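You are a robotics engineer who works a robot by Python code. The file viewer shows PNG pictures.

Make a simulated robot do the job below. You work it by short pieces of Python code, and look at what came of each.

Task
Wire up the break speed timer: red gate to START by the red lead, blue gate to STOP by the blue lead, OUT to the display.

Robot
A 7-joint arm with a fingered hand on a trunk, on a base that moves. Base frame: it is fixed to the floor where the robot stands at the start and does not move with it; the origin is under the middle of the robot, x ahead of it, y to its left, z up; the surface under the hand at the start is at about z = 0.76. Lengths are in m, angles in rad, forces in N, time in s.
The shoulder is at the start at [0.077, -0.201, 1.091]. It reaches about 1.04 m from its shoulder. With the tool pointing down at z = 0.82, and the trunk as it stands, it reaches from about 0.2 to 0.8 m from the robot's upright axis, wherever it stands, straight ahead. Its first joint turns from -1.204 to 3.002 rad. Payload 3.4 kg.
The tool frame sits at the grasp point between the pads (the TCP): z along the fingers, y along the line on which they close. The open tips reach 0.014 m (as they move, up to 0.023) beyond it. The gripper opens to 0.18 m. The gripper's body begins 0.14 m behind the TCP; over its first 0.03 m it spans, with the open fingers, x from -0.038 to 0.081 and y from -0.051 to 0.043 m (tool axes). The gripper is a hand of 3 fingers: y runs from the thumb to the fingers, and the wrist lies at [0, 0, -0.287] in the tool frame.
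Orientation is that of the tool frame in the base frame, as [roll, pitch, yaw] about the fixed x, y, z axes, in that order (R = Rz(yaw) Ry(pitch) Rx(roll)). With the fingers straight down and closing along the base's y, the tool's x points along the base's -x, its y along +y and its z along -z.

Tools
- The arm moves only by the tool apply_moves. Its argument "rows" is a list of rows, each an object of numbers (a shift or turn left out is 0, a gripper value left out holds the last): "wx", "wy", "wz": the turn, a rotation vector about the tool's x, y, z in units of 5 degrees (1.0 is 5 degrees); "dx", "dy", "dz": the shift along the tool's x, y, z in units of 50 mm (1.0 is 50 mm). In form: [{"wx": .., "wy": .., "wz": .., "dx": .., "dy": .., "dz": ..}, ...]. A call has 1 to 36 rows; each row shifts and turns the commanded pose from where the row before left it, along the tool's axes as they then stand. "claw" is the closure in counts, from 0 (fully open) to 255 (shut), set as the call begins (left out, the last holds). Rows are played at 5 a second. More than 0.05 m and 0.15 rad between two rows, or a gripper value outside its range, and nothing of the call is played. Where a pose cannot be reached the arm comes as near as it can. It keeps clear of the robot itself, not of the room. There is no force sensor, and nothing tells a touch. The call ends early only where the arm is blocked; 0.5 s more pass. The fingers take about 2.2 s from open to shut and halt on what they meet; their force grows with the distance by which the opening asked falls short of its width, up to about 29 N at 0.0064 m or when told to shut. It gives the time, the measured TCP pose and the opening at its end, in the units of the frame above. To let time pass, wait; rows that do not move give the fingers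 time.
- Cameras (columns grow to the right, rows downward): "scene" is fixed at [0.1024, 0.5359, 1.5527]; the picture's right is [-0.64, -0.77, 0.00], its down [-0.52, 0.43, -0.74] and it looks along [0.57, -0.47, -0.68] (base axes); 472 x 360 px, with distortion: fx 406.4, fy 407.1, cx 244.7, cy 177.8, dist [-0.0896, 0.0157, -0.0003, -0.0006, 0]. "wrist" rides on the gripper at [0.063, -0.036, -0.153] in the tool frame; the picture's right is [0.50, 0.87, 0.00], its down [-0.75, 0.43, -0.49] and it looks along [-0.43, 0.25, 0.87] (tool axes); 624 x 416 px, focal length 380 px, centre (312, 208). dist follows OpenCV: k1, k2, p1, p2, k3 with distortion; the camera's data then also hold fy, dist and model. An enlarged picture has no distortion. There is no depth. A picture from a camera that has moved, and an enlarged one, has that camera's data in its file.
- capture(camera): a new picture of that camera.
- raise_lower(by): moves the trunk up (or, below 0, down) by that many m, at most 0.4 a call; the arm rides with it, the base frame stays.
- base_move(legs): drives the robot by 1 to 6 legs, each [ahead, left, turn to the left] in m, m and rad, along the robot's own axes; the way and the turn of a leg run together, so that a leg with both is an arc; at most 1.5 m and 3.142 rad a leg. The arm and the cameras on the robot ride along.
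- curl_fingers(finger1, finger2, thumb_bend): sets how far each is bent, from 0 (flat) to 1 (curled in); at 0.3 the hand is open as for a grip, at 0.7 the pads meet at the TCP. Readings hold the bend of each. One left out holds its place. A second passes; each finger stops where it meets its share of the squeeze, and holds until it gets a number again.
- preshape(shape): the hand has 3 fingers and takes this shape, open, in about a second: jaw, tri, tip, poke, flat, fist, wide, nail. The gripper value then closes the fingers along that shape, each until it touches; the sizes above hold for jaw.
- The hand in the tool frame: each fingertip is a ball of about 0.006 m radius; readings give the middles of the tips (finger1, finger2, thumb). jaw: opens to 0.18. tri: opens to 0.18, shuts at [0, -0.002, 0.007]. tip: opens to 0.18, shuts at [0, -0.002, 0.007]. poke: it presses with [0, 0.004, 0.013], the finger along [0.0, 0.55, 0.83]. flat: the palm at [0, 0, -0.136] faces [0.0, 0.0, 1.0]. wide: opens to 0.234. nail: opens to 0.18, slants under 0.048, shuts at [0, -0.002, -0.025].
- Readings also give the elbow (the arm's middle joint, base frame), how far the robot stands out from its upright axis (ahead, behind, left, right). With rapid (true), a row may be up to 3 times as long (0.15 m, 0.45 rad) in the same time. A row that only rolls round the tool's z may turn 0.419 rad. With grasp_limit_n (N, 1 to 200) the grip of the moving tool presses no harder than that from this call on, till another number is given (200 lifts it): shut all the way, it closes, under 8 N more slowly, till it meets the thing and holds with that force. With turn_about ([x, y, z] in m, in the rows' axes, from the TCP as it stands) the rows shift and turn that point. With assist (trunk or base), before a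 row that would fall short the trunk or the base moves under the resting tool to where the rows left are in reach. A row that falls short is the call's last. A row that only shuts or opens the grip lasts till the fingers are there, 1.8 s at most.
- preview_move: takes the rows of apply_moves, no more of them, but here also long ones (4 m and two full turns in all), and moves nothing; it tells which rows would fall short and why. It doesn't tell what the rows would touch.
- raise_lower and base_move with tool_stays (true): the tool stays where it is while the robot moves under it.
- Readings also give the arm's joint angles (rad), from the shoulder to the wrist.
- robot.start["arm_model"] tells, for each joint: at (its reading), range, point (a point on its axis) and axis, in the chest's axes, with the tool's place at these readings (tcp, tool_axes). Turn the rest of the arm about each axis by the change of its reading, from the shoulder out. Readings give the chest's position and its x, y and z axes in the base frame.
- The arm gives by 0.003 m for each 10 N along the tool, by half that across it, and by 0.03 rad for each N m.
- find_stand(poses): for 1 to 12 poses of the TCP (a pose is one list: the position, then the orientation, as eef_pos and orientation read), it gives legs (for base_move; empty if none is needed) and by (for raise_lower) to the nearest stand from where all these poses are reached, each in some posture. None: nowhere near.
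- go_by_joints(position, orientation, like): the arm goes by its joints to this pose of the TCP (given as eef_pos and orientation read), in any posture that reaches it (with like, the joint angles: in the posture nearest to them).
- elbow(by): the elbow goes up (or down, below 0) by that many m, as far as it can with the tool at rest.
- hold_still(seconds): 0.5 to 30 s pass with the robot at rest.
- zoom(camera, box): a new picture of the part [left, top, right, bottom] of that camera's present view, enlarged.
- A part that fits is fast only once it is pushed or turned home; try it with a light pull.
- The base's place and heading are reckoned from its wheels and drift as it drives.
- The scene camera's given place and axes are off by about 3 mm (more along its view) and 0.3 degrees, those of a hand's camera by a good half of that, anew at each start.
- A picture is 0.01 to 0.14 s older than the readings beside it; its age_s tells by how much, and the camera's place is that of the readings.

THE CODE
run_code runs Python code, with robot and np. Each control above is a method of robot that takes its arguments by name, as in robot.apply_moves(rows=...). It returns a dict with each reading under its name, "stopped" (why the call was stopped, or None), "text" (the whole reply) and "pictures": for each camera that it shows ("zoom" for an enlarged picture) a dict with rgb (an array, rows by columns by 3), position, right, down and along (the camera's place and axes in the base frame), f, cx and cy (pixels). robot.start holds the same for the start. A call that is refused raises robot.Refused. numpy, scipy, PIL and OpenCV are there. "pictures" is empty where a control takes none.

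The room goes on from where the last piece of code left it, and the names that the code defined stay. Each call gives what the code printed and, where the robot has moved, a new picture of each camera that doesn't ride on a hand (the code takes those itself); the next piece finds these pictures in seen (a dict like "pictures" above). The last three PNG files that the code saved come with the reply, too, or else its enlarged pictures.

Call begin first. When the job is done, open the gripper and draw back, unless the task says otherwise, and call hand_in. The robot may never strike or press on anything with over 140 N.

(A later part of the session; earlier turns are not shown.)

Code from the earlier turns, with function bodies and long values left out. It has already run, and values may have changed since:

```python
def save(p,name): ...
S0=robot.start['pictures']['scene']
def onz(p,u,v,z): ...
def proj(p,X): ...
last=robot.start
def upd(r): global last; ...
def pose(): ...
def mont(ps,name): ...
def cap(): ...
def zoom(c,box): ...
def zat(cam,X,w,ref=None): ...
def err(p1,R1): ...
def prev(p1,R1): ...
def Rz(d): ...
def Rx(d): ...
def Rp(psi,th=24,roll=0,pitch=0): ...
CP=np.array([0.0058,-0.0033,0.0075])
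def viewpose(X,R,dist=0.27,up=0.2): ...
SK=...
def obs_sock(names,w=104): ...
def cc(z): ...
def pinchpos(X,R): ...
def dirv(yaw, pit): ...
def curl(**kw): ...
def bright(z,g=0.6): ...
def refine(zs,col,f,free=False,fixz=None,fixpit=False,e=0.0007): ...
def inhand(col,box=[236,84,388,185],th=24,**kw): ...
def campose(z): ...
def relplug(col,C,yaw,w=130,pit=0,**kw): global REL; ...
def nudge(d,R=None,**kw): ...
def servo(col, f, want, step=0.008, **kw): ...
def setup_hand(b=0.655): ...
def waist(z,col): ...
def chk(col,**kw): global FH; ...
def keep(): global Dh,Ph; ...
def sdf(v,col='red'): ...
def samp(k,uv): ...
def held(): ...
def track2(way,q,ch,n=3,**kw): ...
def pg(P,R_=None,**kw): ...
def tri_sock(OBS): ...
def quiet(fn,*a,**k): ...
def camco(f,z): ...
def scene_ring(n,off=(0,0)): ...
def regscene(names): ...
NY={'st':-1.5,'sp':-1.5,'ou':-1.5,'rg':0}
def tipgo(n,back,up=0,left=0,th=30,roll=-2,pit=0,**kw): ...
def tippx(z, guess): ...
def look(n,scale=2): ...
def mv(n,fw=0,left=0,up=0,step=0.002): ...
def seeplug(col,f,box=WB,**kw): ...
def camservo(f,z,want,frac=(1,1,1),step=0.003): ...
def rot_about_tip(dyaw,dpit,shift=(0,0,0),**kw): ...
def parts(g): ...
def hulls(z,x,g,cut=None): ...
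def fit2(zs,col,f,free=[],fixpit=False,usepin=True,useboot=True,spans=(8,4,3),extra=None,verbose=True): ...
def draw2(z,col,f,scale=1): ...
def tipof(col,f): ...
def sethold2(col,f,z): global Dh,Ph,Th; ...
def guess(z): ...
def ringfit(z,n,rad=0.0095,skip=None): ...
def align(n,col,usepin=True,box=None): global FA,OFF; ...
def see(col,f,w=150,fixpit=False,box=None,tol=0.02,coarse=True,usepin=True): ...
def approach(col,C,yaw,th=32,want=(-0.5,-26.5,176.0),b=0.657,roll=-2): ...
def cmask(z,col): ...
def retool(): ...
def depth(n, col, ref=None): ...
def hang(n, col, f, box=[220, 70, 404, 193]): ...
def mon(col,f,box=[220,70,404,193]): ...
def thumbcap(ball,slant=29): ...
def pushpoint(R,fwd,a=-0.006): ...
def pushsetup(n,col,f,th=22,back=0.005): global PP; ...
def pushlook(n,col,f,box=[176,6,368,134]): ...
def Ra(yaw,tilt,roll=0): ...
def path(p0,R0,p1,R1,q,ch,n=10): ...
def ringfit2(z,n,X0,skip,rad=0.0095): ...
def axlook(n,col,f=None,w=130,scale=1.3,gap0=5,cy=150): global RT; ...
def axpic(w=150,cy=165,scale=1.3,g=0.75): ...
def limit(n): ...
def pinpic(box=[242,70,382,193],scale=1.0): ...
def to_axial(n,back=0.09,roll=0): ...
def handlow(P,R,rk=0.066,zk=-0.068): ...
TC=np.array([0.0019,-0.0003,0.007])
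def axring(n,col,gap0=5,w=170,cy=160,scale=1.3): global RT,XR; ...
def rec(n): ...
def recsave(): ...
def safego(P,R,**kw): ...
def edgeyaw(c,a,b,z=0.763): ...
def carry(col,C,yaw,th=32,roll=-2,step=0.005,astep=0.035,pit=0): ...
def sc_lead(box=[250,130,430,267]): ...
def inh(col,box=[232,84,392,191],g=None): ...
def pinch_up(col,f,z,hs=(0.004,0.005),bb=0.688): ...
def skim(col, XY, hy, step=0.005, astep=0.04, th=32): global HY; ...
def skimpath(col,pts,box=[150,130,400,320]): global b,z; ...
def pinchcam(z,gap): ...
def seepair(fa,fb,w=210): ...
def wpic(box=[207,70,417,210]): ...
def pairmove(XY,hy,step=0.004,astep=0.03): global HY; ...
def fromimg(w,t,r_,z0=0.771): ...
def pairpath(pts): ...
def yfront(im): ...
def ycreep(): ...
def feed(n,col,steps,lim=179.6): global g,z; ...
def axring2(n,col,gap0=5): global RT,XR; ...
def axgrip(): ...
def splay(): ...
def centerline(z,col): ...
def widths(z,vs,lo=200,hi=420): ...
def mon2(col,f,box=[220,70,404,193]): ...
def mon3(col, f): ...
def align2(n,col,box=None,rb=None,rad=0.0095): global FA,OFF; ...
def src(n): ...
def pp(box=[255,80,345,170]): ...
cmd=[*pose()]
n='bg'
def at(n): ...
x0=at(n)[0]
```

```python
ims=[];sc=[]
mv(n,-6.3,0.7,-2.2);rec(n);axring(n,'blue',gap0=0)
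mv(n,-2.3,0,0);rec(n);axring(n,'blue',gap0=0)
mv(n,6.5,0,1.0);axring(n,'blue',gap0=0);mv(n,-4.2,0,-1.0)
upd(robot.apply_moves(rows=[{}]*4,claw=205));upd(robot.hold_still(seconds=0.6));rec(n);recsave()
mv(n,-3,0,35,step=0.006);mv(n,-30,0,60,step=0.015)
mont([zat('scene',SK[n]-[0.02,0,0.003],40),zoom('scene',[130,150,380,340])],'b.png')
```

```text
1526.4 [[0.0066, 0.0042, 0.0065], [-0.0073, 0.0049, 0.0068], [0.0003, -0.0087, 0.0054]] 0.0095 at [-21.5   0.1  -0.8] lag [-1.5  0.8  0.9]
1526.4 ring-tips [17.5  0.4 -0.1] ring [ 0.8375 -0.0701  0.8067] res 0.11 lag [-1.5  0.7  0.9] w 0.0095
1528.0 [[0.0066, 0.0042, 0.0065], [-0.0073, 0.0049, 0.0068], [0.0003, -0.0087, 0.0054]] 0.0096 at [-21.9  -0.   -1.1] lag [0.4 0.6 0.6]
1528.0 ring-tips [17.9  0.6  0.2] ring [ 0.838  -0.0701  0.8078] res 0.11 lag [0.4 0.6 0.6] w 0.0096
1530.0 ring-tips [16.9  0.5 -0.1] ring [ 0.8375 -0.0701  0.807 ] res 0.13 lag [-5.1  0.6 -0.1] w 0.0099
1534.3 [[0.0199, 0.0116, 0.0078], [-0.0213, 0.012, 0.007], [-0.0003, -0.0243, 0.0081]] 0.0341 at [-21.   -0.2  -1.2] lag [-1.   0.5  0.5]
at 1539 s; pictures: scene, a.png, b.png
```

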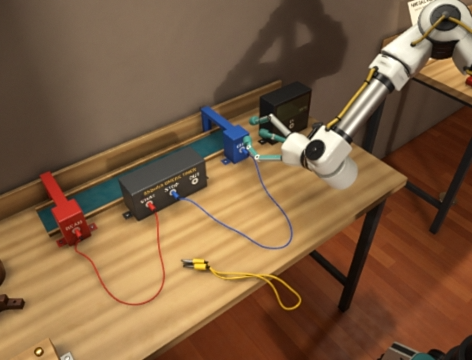

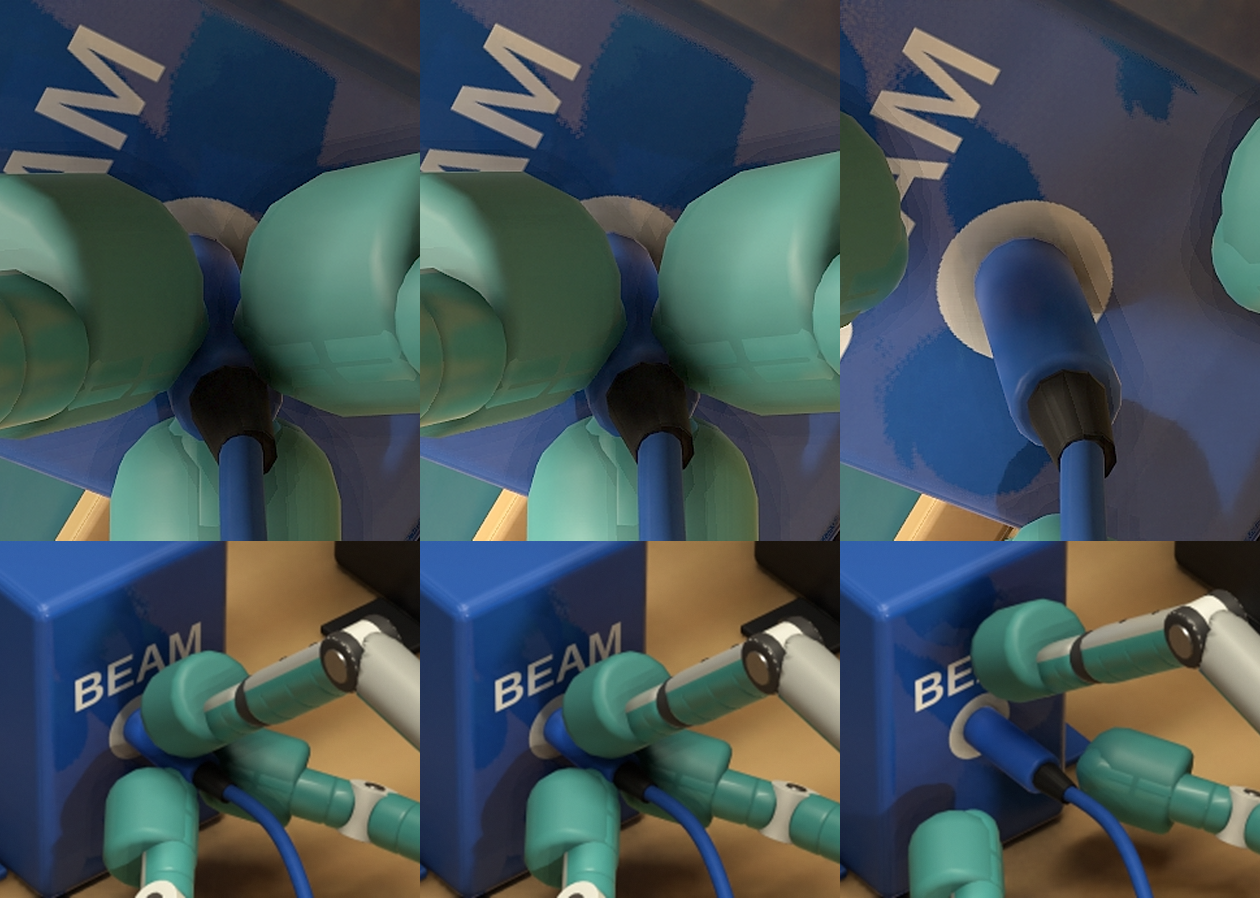

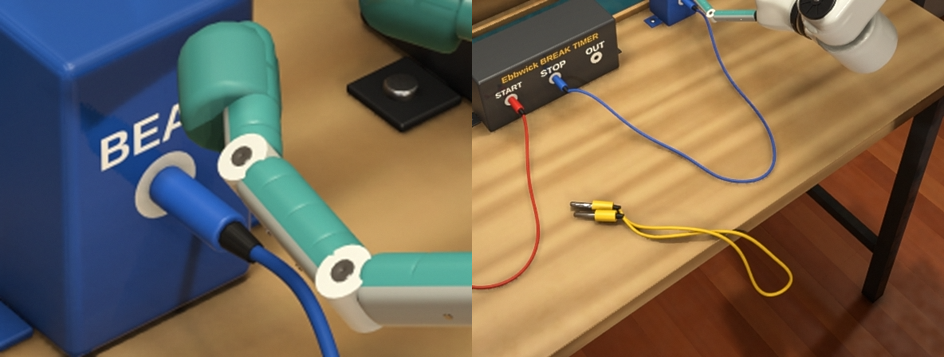

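```python
P=np.array([0.72,-0.05,0.96])
safego(P,cmd[1],step=0.02,quiet=True)
safego(P,Rp(10,32,-2),step=0.02,astep=0.08)
setup_hand(0.63)
r=upd(robot.base_move(legs=[[0,0.16,0]]));print(r['stopped'])
for i in range(4):
    upd(robot.hold_still(seconds=1.5));print(pose()[0],last['chest position'])
cmd=[*pose()];print(last['text'])
print(prev(pinchpos([0.61,0.25,0.85],Rp(50,32,-2)),Rp(50,32,-2)))
```

```text
at [ 0.7195 -0.0494  0.9597] err mm [-0.5  0.6 -0.3] deg [ 0.03 -0.   -0.28] w 0.0341
bend [0.63, 0.74, 0.63] tips [[0.019, 0.0105, 0.0074], [-0.0073, 0.0047, -0.0229], [-0.0001, -0.0213, 0.0068]] gap 0.0251
None
[0.7236 0.091  0.9596] [0.0721, 0.0451, 1.1419]
[0.7222 0.1017 0.9608] [0.071, 0.0586, 1.1421]
[0.7233 0.1063 0.9596] [0.0712, 0.0612, 1.143]
[0.7234 0.1033 0.9597] [0.0725, 0.0575, 1.1429]
time_s: 1563.9
eef_pos: [0.7234, 0.1033, 0.9597]
orientation: [-2.872, -0.502, -0.41]
width: 0.0231
shape: fingers
bend: [0.63, 0.74, 0.63]
fingertips: [[0.019, 0.0105, 0.0074], [-0.0073, 0.0047, -0.0229], [-0.0001, -0.0213, 0.0068]]
joint angles: [2.271, 0.229, -2.143, 1.511, -1.496, 0.941, 0.026]
elbow: [0.4145, -0.2061, 1.3347]
trunk travel left (down, up): [-0.249, 0.293]
robot x, y, heading: [0.0299, 0.0623, -0.014]
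stands out: [0.721, 0.286, 0.256, 0.346]
chest position: [0.0725, 0.0575, 1.1429]
chest axes: [[0.9916, -0.0128, -0.1284], [0.0132, 0.9999, 0.0024], [0.1284, -0.0041, 0.9917]]
every row is in reach
fingertips at the last pose, as now bent (base frame): [[0.626, 0.242, 0.855], [0.59, 0.229, 0.87], [0.597, 0.266, 0.853]]
at 1564 s; pictures: scene
```

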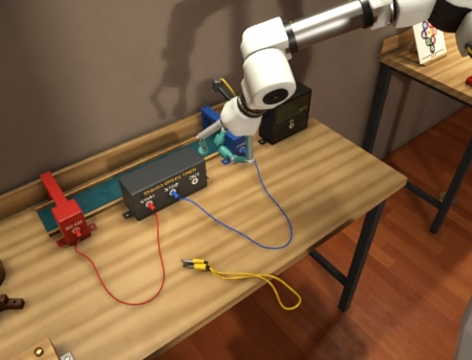

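```python
upd(robot.hold_still(seconds=3));cmd=[*pose()]
R=Rp(0,38,-2);OBS=[]
safego(viewpose(SK['ou'],R,dist=0.27,up=0.2),R,step=0.02);upd(robot.hold_still(seconds=1))
c=obs_sock(['ou','bg','sp']);save(c,'b.png')
for o in OBS:
    w=cc(o[1]);print(o[0],onz(w,*o[2],0.808),onz(w,*o[3],0.808),SK[o[0]])
z=zat('wrist',SK['ou'],104);save(dict(rgb=bright(z,0.7)),'c.png')
R=Rp(50,30,-2)
safego(pinchpos([0.61,0.25,0.85],R),R,step=0.02);upd(robot.hold_still(seconds=1))
c=cap();mont([c,zat('wrist',[0.61,0.25,0.77],180,c)],'a.png')
```

```text
at [0.7616 0.121  0.898 ] err mm [-1.5  1.5  0.8] deg [0.09 0.13 0.06] w 0.0231
[('ou', array([303.2, 207.6]), array([302.6, 210.6]), array([ 55.6, 164.6]), array([21.1, 62.2]))]
ou [0.8149 0.1164 0.808 ] [0.8145 0.1165 0.808 ] [0.816  0.1155 0.808 ]
at [0.603  0.243  0.8533] err mm [-0.8  0.2  0.1] deg [-0.03  0.11  0.  ] w 0.0231
at 1573 s; pictures: scene, b.png, c.png, a.png
```

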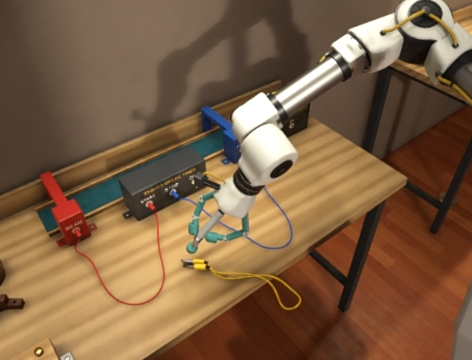

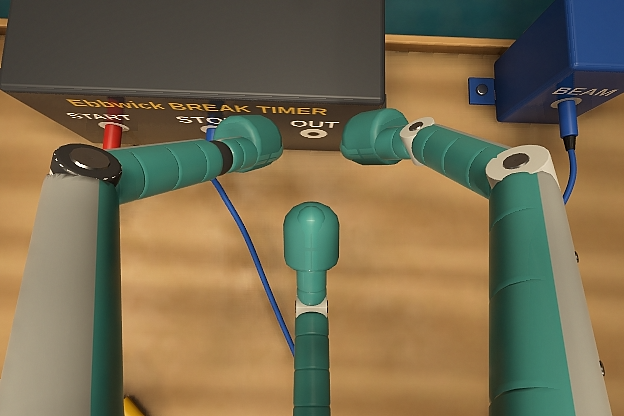

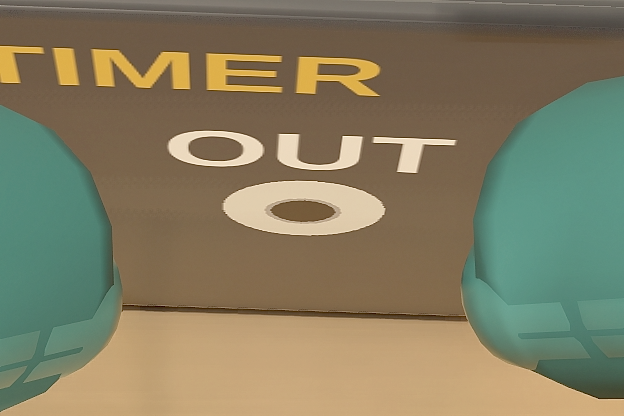

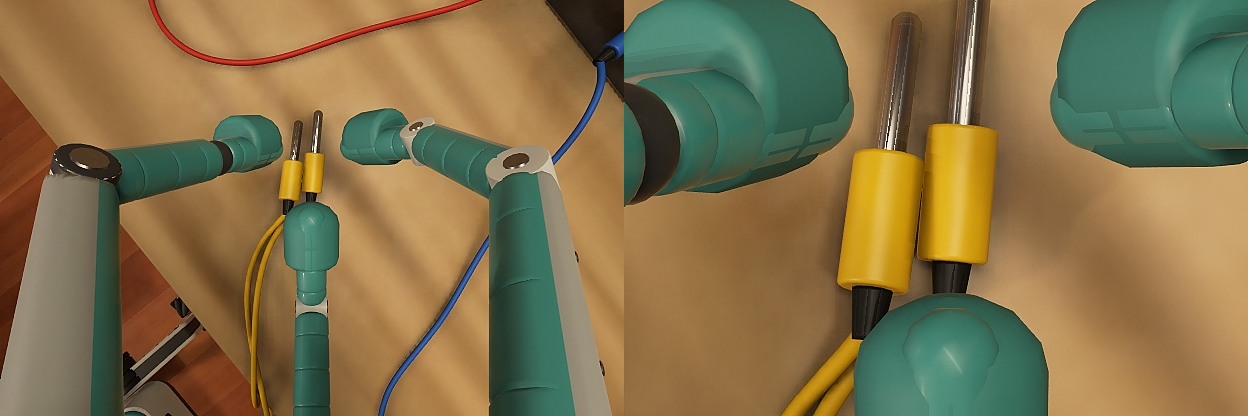

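```python
SK['ou']=np.array([0.8149,0.1163,0.808])
safego(pinchpos([0.575,0.222,0.85],R),R,step=0.02);upd(robot.hold_still(seconds=1))
c=cap();z1=zat('wrist',[0.585,0.232,0.77],150,c)
mont([c,z1],'a.png')
mont([zat('scene',[0.585,0.22,0.77],60),zat('scene',[0.5,0.12,0.76],110)],'b.png')
```

```text
at [0.5689 0.2146 0.853 ] err mm [ 0.1 -0.2 -0.2] deg [ 0.22  0.01 -0.01] w 0.0231
at 1575 s; pictures: scene, a.png, b.png
```

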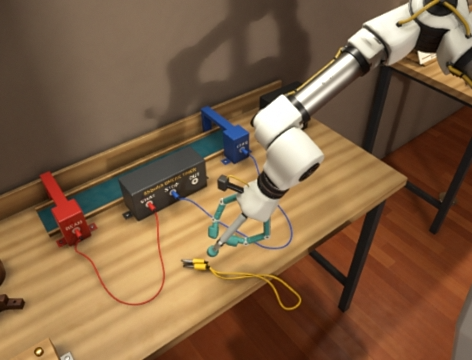

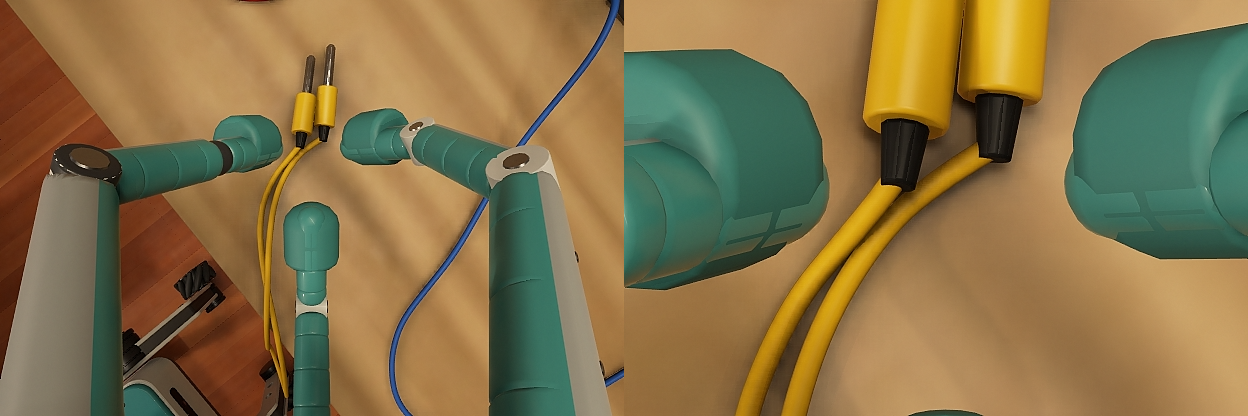

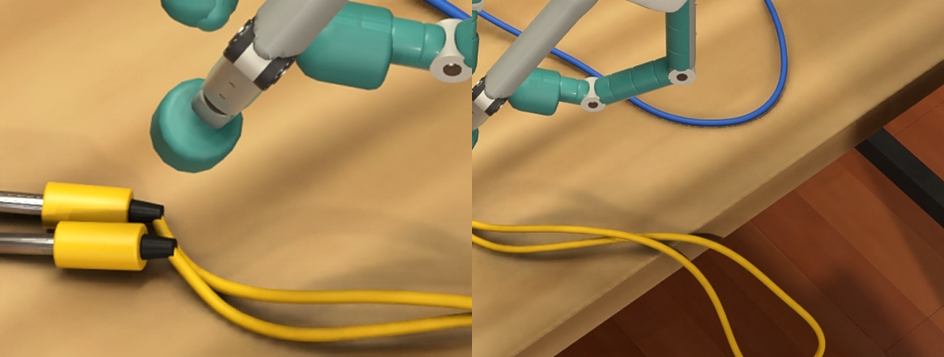

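```python
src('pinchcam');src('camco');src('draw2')
R=Rp(44,32,-2)
safego(pinchpos([0.612,0.243,0.815],R),R,step=0.012);upd(robot.hold_still(seconds=1));HY=44
z=zoom('wrist',[207,60,417,200]);save(z,'a.png');Z0=z
```

```text
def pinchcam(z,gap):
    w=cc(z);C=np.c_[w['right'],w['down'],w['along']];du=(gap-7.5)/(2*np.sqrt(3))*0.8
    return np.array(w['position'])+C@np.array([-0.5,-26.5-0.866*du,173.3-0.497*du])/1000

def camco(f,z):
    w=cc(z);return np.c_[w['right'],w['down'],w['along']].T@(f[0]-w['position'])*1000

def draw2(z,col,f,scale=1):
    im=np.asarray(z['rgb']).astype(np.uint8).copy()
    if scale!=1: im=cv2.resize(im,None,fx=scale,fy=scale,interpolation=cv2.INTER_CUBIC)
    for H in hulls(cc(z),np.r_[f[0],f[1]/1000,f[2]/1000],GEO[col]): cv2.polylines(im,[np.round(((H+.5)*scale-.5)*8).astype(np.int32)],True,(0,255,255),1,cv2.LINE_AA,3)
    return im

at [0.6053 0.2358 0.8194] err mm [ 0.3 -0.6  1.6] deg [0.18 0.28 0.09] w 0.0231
at 1578 s; pictures: scene, a.png
```

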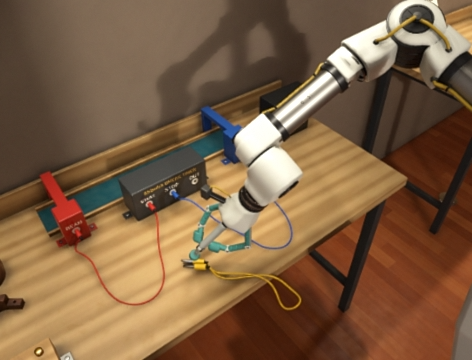

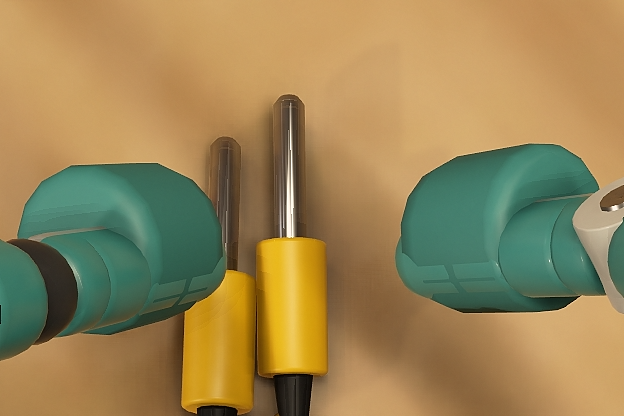

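```python
w=cc(Z0)
fB=fromimg(w,(288,95),(293,372));fA=fromimg(w,(226,137),(217,407));print(fA,fB)
safego(pinchpos(fB[0]+[0,0,0.035]-dirv(44,0)*0.005,R),R,step=0.012);upd(robot.hold_still(seconds=0.7))
z=zoom('wrist',[207,60,417,200]);im=z
out=[]
for g in (fA,fB):
    g=fit2([z],'yellow',g,useboot=False,usepin=False,spans=(14,8,4),verbose=False,fixpit=True)
    g=fit2([z],'yellow',g,useboot=False,spans=(8,5,3),verbose=False);out.append(g);im=dict(z,rgb=draw2(im,'yellow',g));print(g,camco(g,z))
fA,fB=out;save(im,'a.png')
```

```text
(array([0.5806, 0.2353, 0.771 ]), np.float64(42.16855507072655), 0) (array([0.5963, 0.2289, 0.771 ]), np.float64(44.932835554047145), 0)
at [0.5857 0.2194 0.8083] err mm [ 0.   0.6 -0.5] deg [ 0.11 -0.14  0.13] w 0.0231
(array([0.5805, 0.2335, 0.7812]), np.float64(48.87214336006492), np.float64(1.9718426618400087)) [-16.4013 -17.5046 201.6327]
(array([0.592 , 0.2258, 0.7915]), np.float64(47.59560272262041), np.float64(-3.5763775937762126)) [ -2.5084 -20.8863 191.8604]
at 1580 s; pictures: scene, a.png
```

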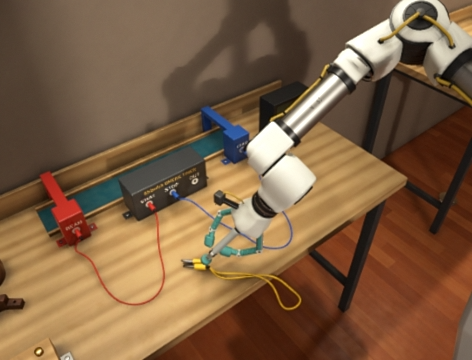

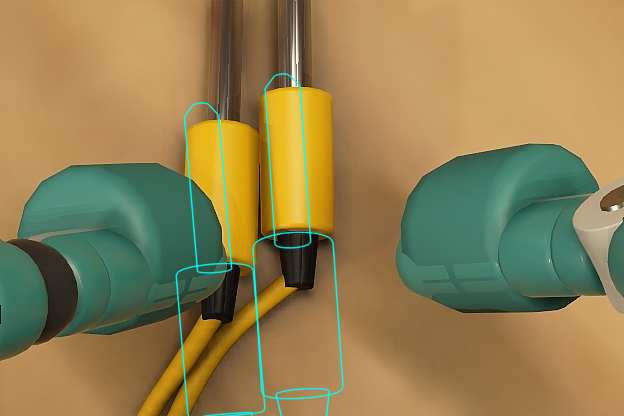

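```python
fB=fromimg(w,(288,95),(291,239));fA=fromimg(w,(226,137),(221,271));print(fA,fB)
safego(pinchpos(fB[0]+[0,0,0.035]+dirv(44,0)*0.012,R),R,step=0.012);upd(robot.hold_still(seconds=0.7))
z=zoom('wrist',[207,60,417,200]);im=z
out=[]
for g in (fA,fB):
    g=fit2([z],'yellow',g,useboot=False,usepin=False,spans=(10,6,4),verbose=False,fixpit=True)
    g=fit2([z],'yellow',g,useboot=False,spans=(6,4,3),verbose=False);out.append(g);im=dict(z,rgb=draw2(im,'yellow',g));print(g,camco(g,z))
fA,fB=out;save(im,'a.png')
```

```text
(array([0.6004, 0.2534, 0.771 ]), np.float64(41.94409168771102), 0) (array([0.615 , 0.2474, 0.771 ]), np.float64(45.08996602946151), 0)
at [0.617  0.2504 0.8102] err mm [0.4 1.3 1.4] deg [-0.02  0.01  0.07] w 0.0231
(array([0.6001, 0.2527, 0.7756]), np.float64(42.967768539439405), np.float64(-9.589040763644615)) [-16.51    -2.2383 205.9949]
(array([0.6194, 0.2499, 0.7431]), np.float64(45.59972753415702), np.float64(2.455559326986774)) [ -2.2379 -12.7007 239.5657]
at 1581 s; pictures: scene, a.png
```

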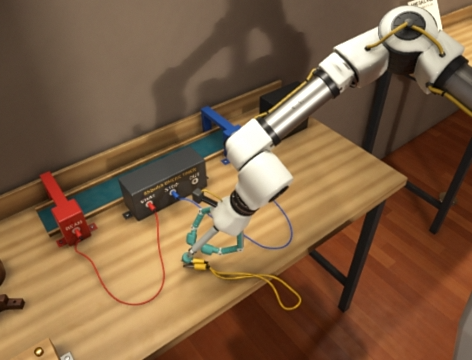

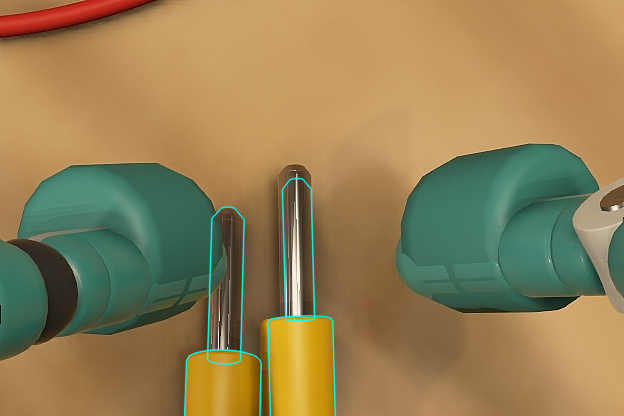

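```python
fB=fromimg(w,(288,95),(291,239));fA=fromimg(w,(226,137),(221,271))
R=Rp(45,32,-2);HY=45
safego(pinchpos(fB[0]+[0,0,0.03]-dirv(44,0)*0.006,R),R,step=0.012);upd(robot.hold_still(seconds=0.7))
def seeY(g,z,fixpit=False):
    g=fit2([z],'yellow',g,useboot=False,usepin=False,spans=(14,8,4),verbose=False,fixpit=True)
    g=fit2([z],'yellow',g,useboot=False,spans=(6,4,3),verbose=False,fixpit=fixpit)
    print(last['time_s'],np.round(g[0],4),'yaw',round(g[1],1),'pit',round(g[2],1),'cam',np.round(camco(g,z),1));return g
z=zoom('wrist',[207,55,417,195]);im=z
gA=seeY(fA,z);gB=seeY(fB,z)
save(dict(rgb=draw2(dict(z,rgb=draw2(z,'yellow',gA)),'yellow',gB)),'a.png')
```

```text
at [0.6034 0.2372 0.8044] err mm [-0.4  0.7  0.6] deg [ 0.12  0.04 -0.39] w 0.0231
1583.0 [0.5994 0.2532 0.773 ] yaw 42.7 pit -8.1 cam [-17.2 -21.1 203.8]
1583.0 [0.613  0.247  0.7768] yaw 44.5 pit -2.4 cam [ -3.2 -26.6 200.7]
at 1583 s; pictures: scene, a.png
```

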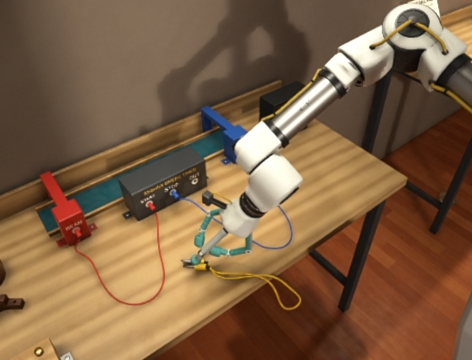

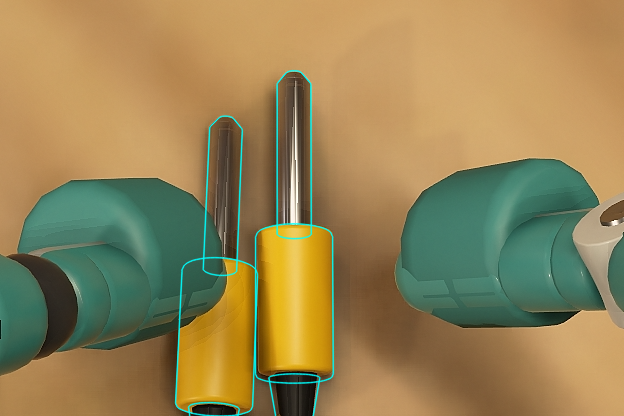

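```python
wz=cc(z);B0=onz(wz,*proj(wz,gB[0]),0.7695);A0=onz(wz,*proj(wz,gA[0]),0.770);print(A0,B0)
MB=np.array([0.003,-0.0015,0.007])
limit(6);curl(finger1=0.695,thumb_bend=0.695)
Rg=Rp(44.5,32,13);uph=Rz(44.5)@Rx(15)@np.array([0,0,1.]);print(uph)
Tg=B0+uph*0.0112
safego(Tg+[0,0,0.015]-Rg@MB,Rg,step=0.006,astep=0.05);upd(robot.hold_still(seconds=0.5))
safego(Tg+[0,0,0.005]-Rg@MB,Rg,step=0.004);upd(robot.hold_still(seconds=0.5))
z=zoom('wrist',[207,55,417,195]);mont([z,zat('scene',B0,45)],'a.png');print(last['fingertips'],pose()[0]+pose()[1]@MB-Tg)
```

```text
[0.5996 0.2536 0.77  ] [0.614  0.2479 0.7695]
bend [0.69, 0.74, 0.69] tips [[0.0083, 0.0042, 0.0066], [-0.0073, 0.0047, -0.0229], [0.0006, -0.0089, 0.0076]] gap 0.0032
[ 0.1814 -0.1846  0.9659]
at [0.6138 0.243  0.799 ] err mm [ 1.9  2.3 -0.4] deg [0.06 0.02 0.05] w 0.0001
at [0.6119 0.2399 0.7887] err mm [ 0.  -0.8 -0.7] deg [0.11 0.03 0.07] w 0.0001
[[0.0083, 0.0042, 0.0066], [-0.0073, 0.0047, -0.0229], [-0.0008, -0.0079, 0.0078]] [-0.0001 -0.0008  0.0045]
at 1589 s; pictures: scene, a.png
```

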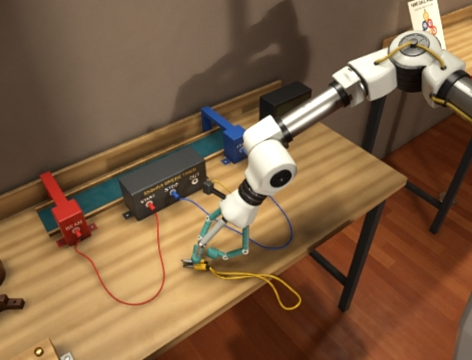

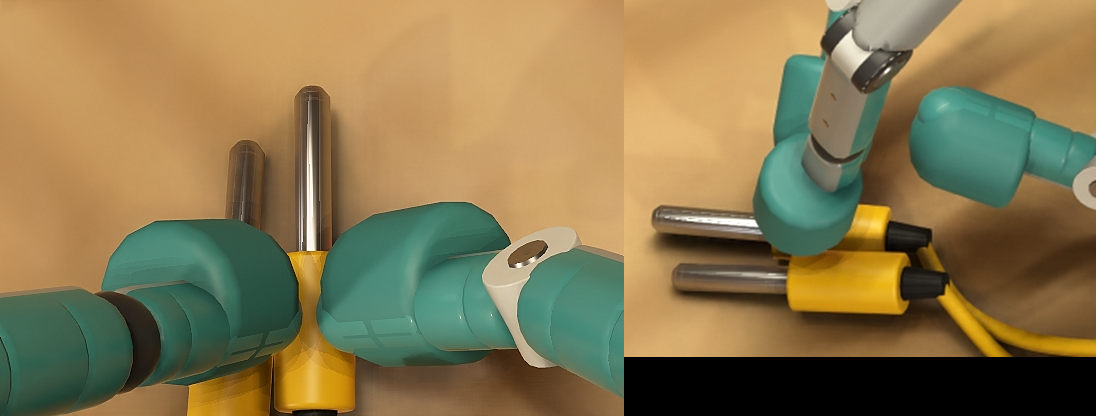

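```python
def yp(X=None,w=45):
    z=zoom('wrist',[207,55,417,195]);s=zat('scene',pose()[0]+pose()[1]@MB-[0,0,0.01] if X is None else X,w)
    print(last['time_s'],last['fingertips'],'M',np.round(pose()[0]+pose()[1]@MB,4),'err',np.round(err(*cmd)[0]*1000,1))
    return np.vstack([bright(z,0.85)[:,130:500],np.asarray(s['rgb']).astype(np.uint8)[30:330,51:421]])
nudge(-dirv(44.5,0)*0.003,step=0.003);ims=[]
for dz in (-0.003,-0.0012,-0.001,-0.0008):
    nudge([0,0,dz],step=0.002);upd(robot.hold_still(seconds=0.5));ims.append(yp(B0))
mont(ims,'a.png')
```

```text
1590.4 [[0.0083, 0.0042, 0.0066], [-0.0073, 0.0047, -0.0229], [-0.0008, -0.0079, 0.0078]] M [0.6139 0.2435 0.7823] err [-0.   0.1  0.3]
1591.5 [[0.0083, 0.0042, 0.0066], [-0.0073, 0.0047, -0.0229], [-0.0008, -0.0079, 0.0078]] M [0.6127 0.2425 0.7799] err [-1.2 -0.9 -0.9]
1592.2 [[0.0083, 0.0042, 0.0066], [-0.0073, 0.0047, -0.0229], [-0.0008, -0.0079, 0.0078]] M [0.6132 0.2428 0.7796] err [-0.7 -0.6 -0.2]
1593.5 [[0.0083, 0.0042, 0.0066], [-0.0073, 0.0047, -0.0229], [-0.0008, -0.0079, 0.0078]] M [0.6132 0.2423 0.7782] err [-0.6 -1.1 -0.8]
at 1593 s; pictures: scene, a.png
```

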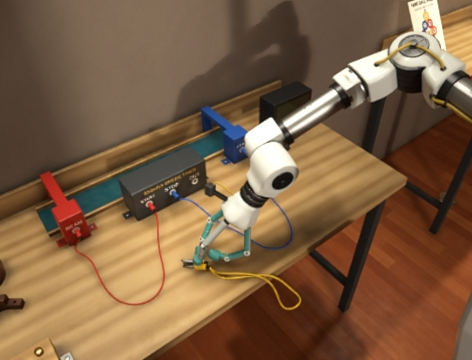

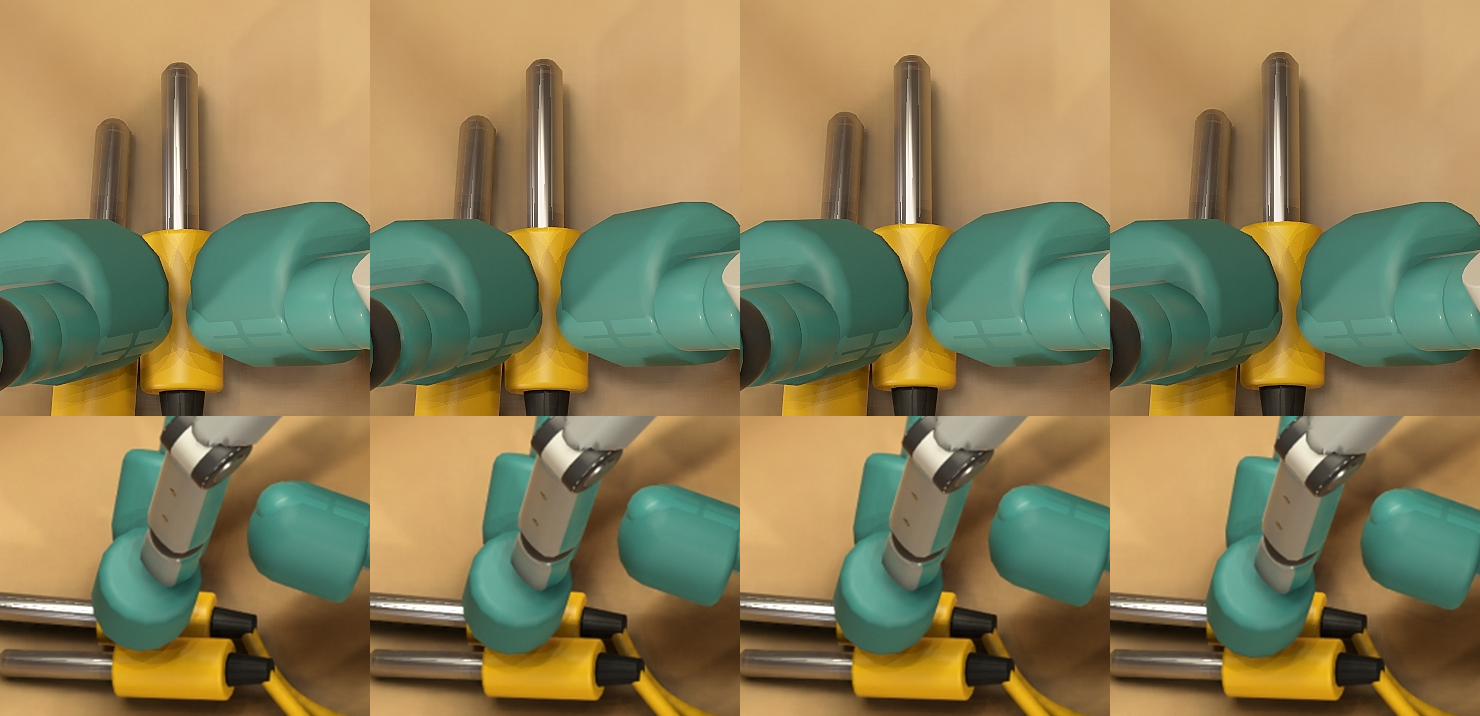

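```python
ims=[]
d=dirv(44.5,0);rt=dirv(44.5-90,0)
for v in ([0,0,-0.001],d*0.002+rt*0.001,):
    nudge(v,step=0.002);upd(robot.hold_still(seconds=0.5));ims.append(yp(B0))
mont(ims,'a.png')
```

```text
1594.7 [[0.0083, 0.0042, 0.0066], [-0.0073, 0.0047, -0.0229], [-0.0008, -0.0079, 0.0078]] M [0.6145 0.2432 0.7778] err [ 0.6 -0.2 -0.2]
1595.8 [[0.0083, 0.0042, 0.0066], [-0.0073, 0.0047, -0.0229], [-0.0008, -0.0079, 0.0078]] M [0.6149 0.2429 0.7767] err [-1.1 -1.1 -1.3]
at 1596 s; pictures: scene, a.png
```

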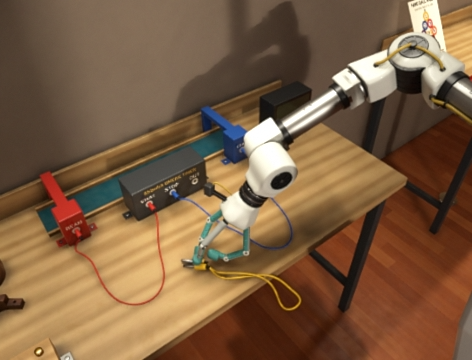

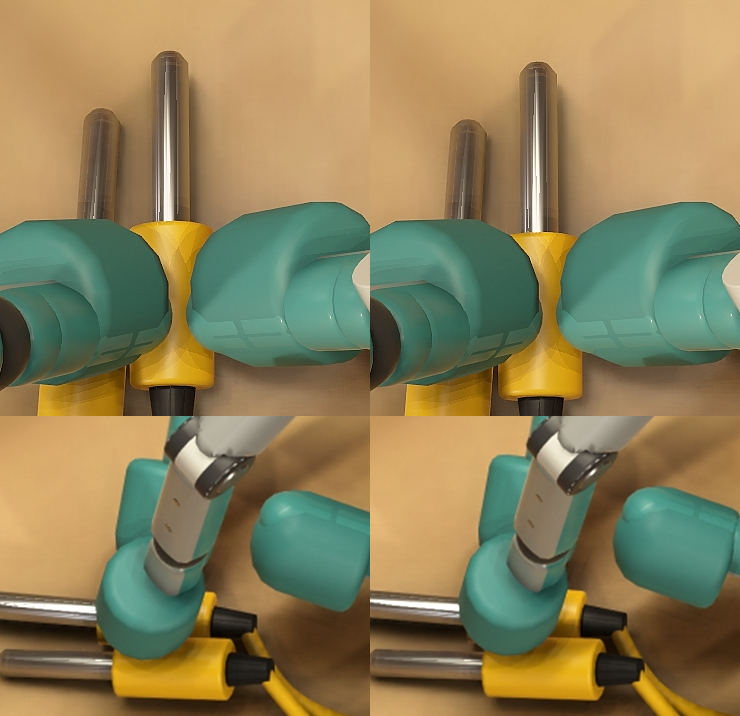

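```python
ims=[]
for v in (-d*0.002-rt*0.0013,[0,0,-0.0013],d*0.002):
    nudge(v,step=0.002);upd(robot.hold_still(seconds=0.5));ims.append(yp(B0))
mont(ims,'a.png')
```

```text
1597.2 [[0.0083, 0.0042, 0.0066], [-0.0073, 0.0047, -0.0229], [-0.0008, -0.0079, 0.0078]] M [0.6131 0.2424 0.7773] err [-0.5 -1.2 -0.7]
1598.8 [[0.0079, 0.0047, 0.0078], [-0.0073, 0.0047, -0.0229], [-0.0005, -0.0089, 0.007]] M [0.6133 0.2439 0.7754] err [-0.3  0.3 -1.3]
1599.9 [[0.0079, 0.0047, 0.0078], [-0.0073, 0.0047, -0.0229], [-0.0002, -0.0093, 0.0081]] M [0.6141 0.2435 0.7764] err [-1.  -1.5 -0.3]
at 1600 s; pictures: scene, a.png
```

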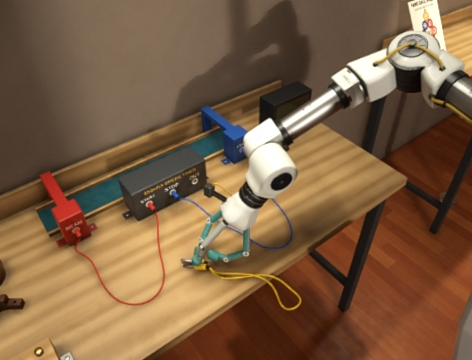

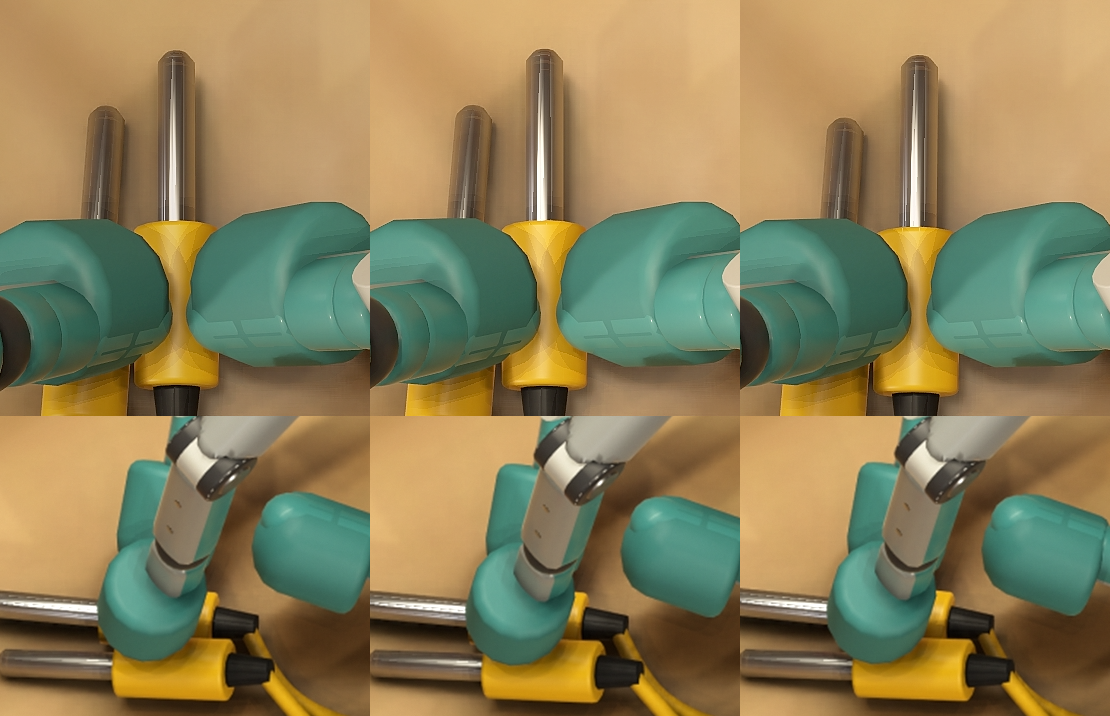

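```python
ims=[]
nudge([0,0,-0.0006],step=0.002)
for v in (d*0.003+rt*0.002,d*0.005+rt*0.004):
    nudge(v,step=0.002);upd(robot.hold_still(seconds=0.5));ims.append(yp(B0))
mont(ims,'a.png')
```

```text
1602.3 [[0.0079, 0.0047, 0.0078], [-0.0073, 0.0047, -0.0229], [0.0, -0.0091, 0.0081]] M [0.6177 0.2456 0.7757] err [-1.  -0.1 -0.4]
1604.7 [[0.0079, 0.0047, 0.0078], [-0.0073, 0.0047, -0.0229], [0.0, -0.0087, 0.0077]] M [0.6248 0.2459 0.7758] err [-0.3 -0.4 -0.3]
at 1605 s; pictures: scene, a.png
```

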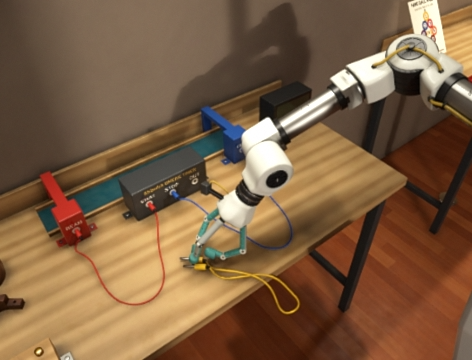

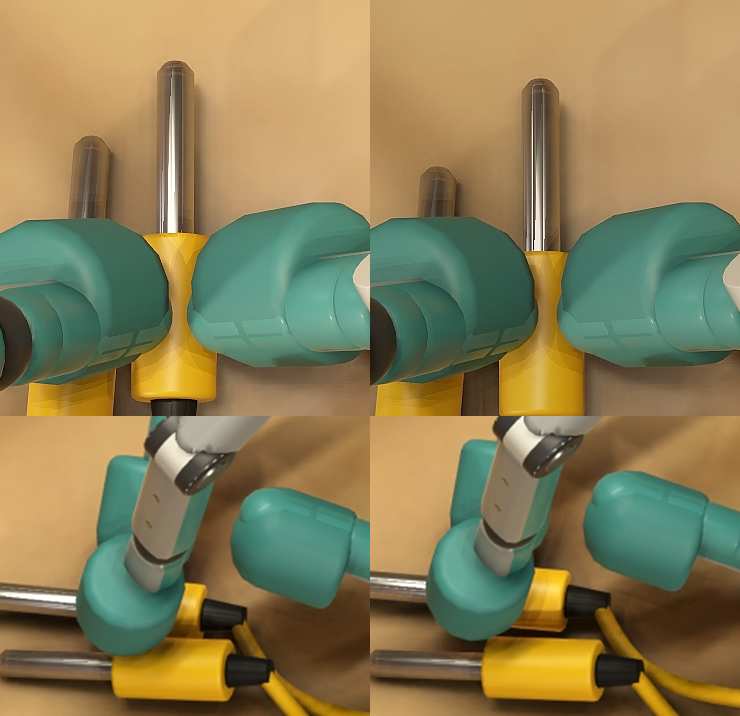

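```python
ims=[]
nudge([0,0,-0.0003],step=0.002)
for v in (-d*0.002+rt*0.007,rt*0.010,rt*0.010):
    nudge(v,step=0.002);upd(robot.hold_still(seconds=0.5));ims.append(yp(B0+rt*0.012,55))
mont(ims,'a.png')
```

```text
1607.1 [[0.0079, 0.0047, 0.0078], [-0.0073, 0.0047, -0.0229], [0.0006, -0.0094, 0.0075]] M [0.6278 0.2398 0.7762] err [-0.6 -0.1  0.4]
1609.7 [[0.0079, 0.0047, 0.0078], [-0.0073, 0.0047, -0.0229], [0.0006, -0.0094, 0.0075]] M [0.6352 0.231  0.7779] err [-0.4 -1.8  2.1]
1611.8 [[0.0079, 0.0047, 0.0078], [-0.0073, 0.0047, -0.0229], [0.0001, -0.0081, 0.0078]] M [0.6443 0.225  0.7766] err [ 1.8 -0.6  0.8]
at 1612 s; pictures: scene, a.png
```

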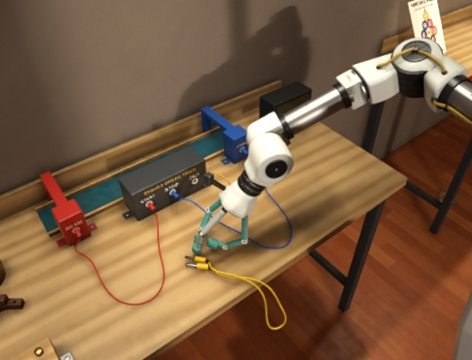

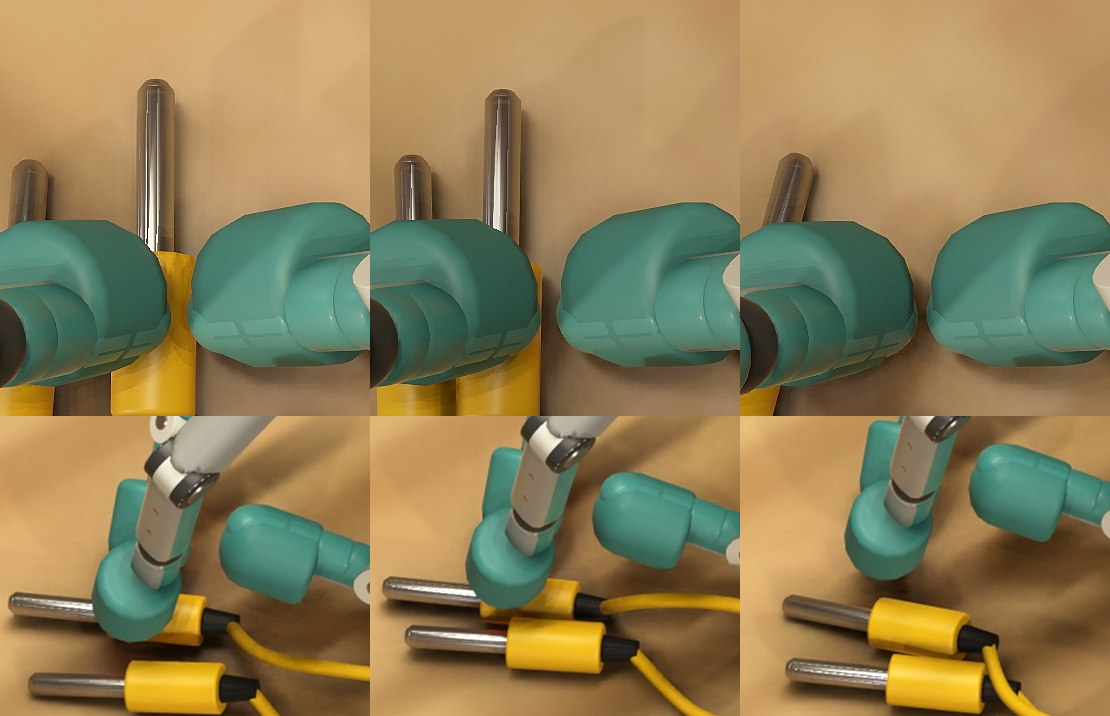

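```python
s1=zoom('scene',[165,235,305,342]);k1=zat('scene',B0,45)
nudge([0,0,0.02],step=0.006);upd(robot.hold_still(seconds=1.0))
s2=zoom('scene',[165,235,305,342]);k2=zat('scene',B0,45)
mont([s1,s2],'a.png');mont([k1,k2],'b.png')
```

```text
at 1615 s; pictures: scene, a.png, b.png
```

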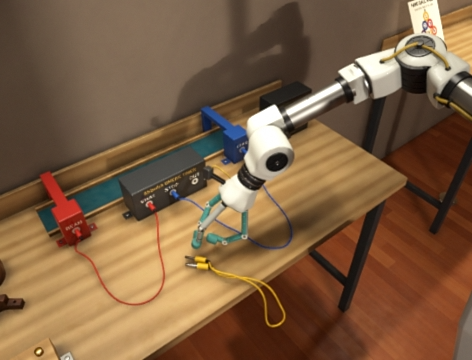

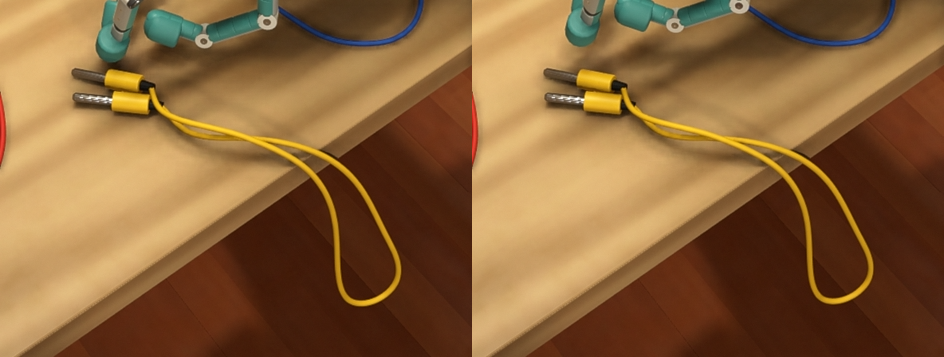

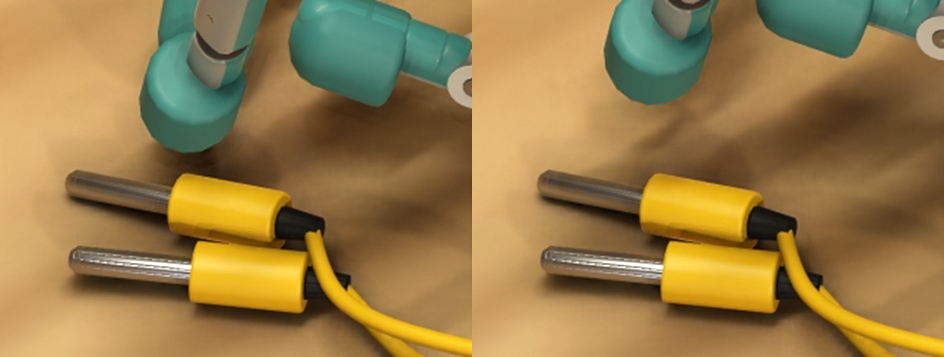

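```python
nudge([0,0,0.012],step=0.006);curl(finger1=0.63,thumb_bend=0.63)
R=Rp(38,32,-2);HY=38
safego(pinchpos(np.array([0.605,0.24,0.82]),R),R,step=0.008,astep=0.05);upd(robot.hold_still(seconds=0.7))
c=cap();z=zoom('wrist',[222,55,402,175]);Z0=z;mont([c,z],'a.png')
S=cc(S0) if not isinstance(S0,dict) or 'rgb' in S0 else S0
for nm,pts in (('red',[(157,215),(160,235),(163,255),(164,275),(160,290)]),('blue',[(190,203),(205,213),(225,226),(245,238)])):
    print(nm,[np.round(onz(S0,u,v,0.765)[:2],3) for u,v in pts])
```

```text
bend [0.63, 0.74, 0.64] tips [[0.0177, 0.0105, 0.0074], [-0.0073, 0.0047, -0.0229], [-0.0003, -0.0194, 0.0064]] gap 0.0229
at [0.5958 0.2329 0.8233] err mm [-1.5 -1.3  0.5] deg [ 0.03 -0.04 -0.03] w 0.0231
red [array([0.799, 0.259]), array([0.736, 0.288]), array([0.678, 0.314]), array([0.628, 0.342]), array([0.6 , 0.37])]
blue [array([0.78 , 0.168]), array([0.725, 0.158]), array([0.656, 0.144]), array([0.594, 0.13 ])]
at 1620 s; pictures: scene, a.png
```

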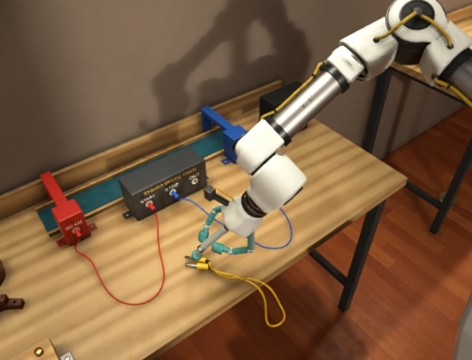

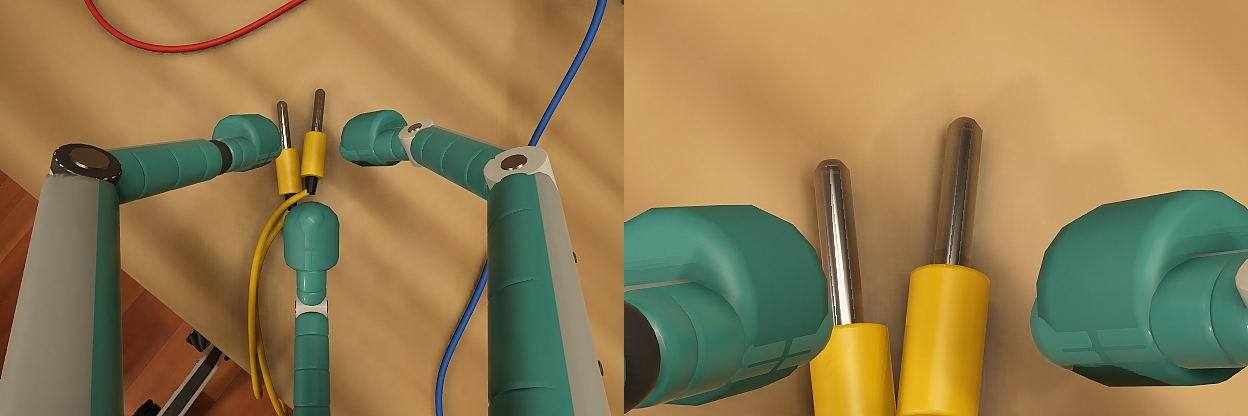

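```python
w=cc(Z0)
fB=fromimg(w,(339,117),(327,266),0.7675);fA=fromimg(w,(206,160),(222,324),0.7686);print(fA,fB)
HY=fB[1];d=dirv(HY,0);rt=dirv(HY-90,0)
PB=fB[0]+d*(0.013+0.021);PB[2]=0.7675
R=Rp(HY,32,-2)
curl(finger1=0.665,thumb_bend=0.672)
safego(pinchpos(PB+[0,0,0.018],R),R,step=0.006,astep=0.05);upd(robot.hold_still(seconds=0.7))
def yp2(X=None,w=50,box=[207,75,417,215]):
    z=zoom('wrist',box);s=zat('scene',pose()[0]+pose()[1]@CP if X is None else X,w)
    print(last['time_s'],last['fingertips'],'CP',np.round(pose()[0]+pose()[1]@CP,4),'err',np.round(err(*cmd)[0]*1000,1))
    return np.vstack([bright(z,0.85)[:,110:520],np.asarray(s['rgb']).astype(np.uint8)[30:330,31:441]])
save(dict(rgb=yp2(PB-d*0.015)),'a.png')
```

```text
(array([0.5987, 0.248 , 0.7686]), np.float64(43.593386078302345), 0) (array([0.6168, 0.2419, 0.7675]), np.float64(33.31519737369912), 0)
bend [0.66, 0.74, 0.67] tips [[0.014, 0.0085, 0.008], [-0.0073, 0.0047, -0.0229], [0.0001, -0.013, 0.007]] gap 0.0136
at [0.6379 0.2549 0.7887] err mm [ 0.8 -0.5  0.4] deg [-0.22  0.13  0.28] w 0.01
1624.4 [[0.014, 0.0085, 0.008], [-0.0073, 0.0047, -0.0229], [-0.0006, -0.0123, 0.0074]] CP [0.646  0.2603 0.7856] err [ 0.5 -0.1  0. ]
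at 1624 s; pictures: scene, a.png
```

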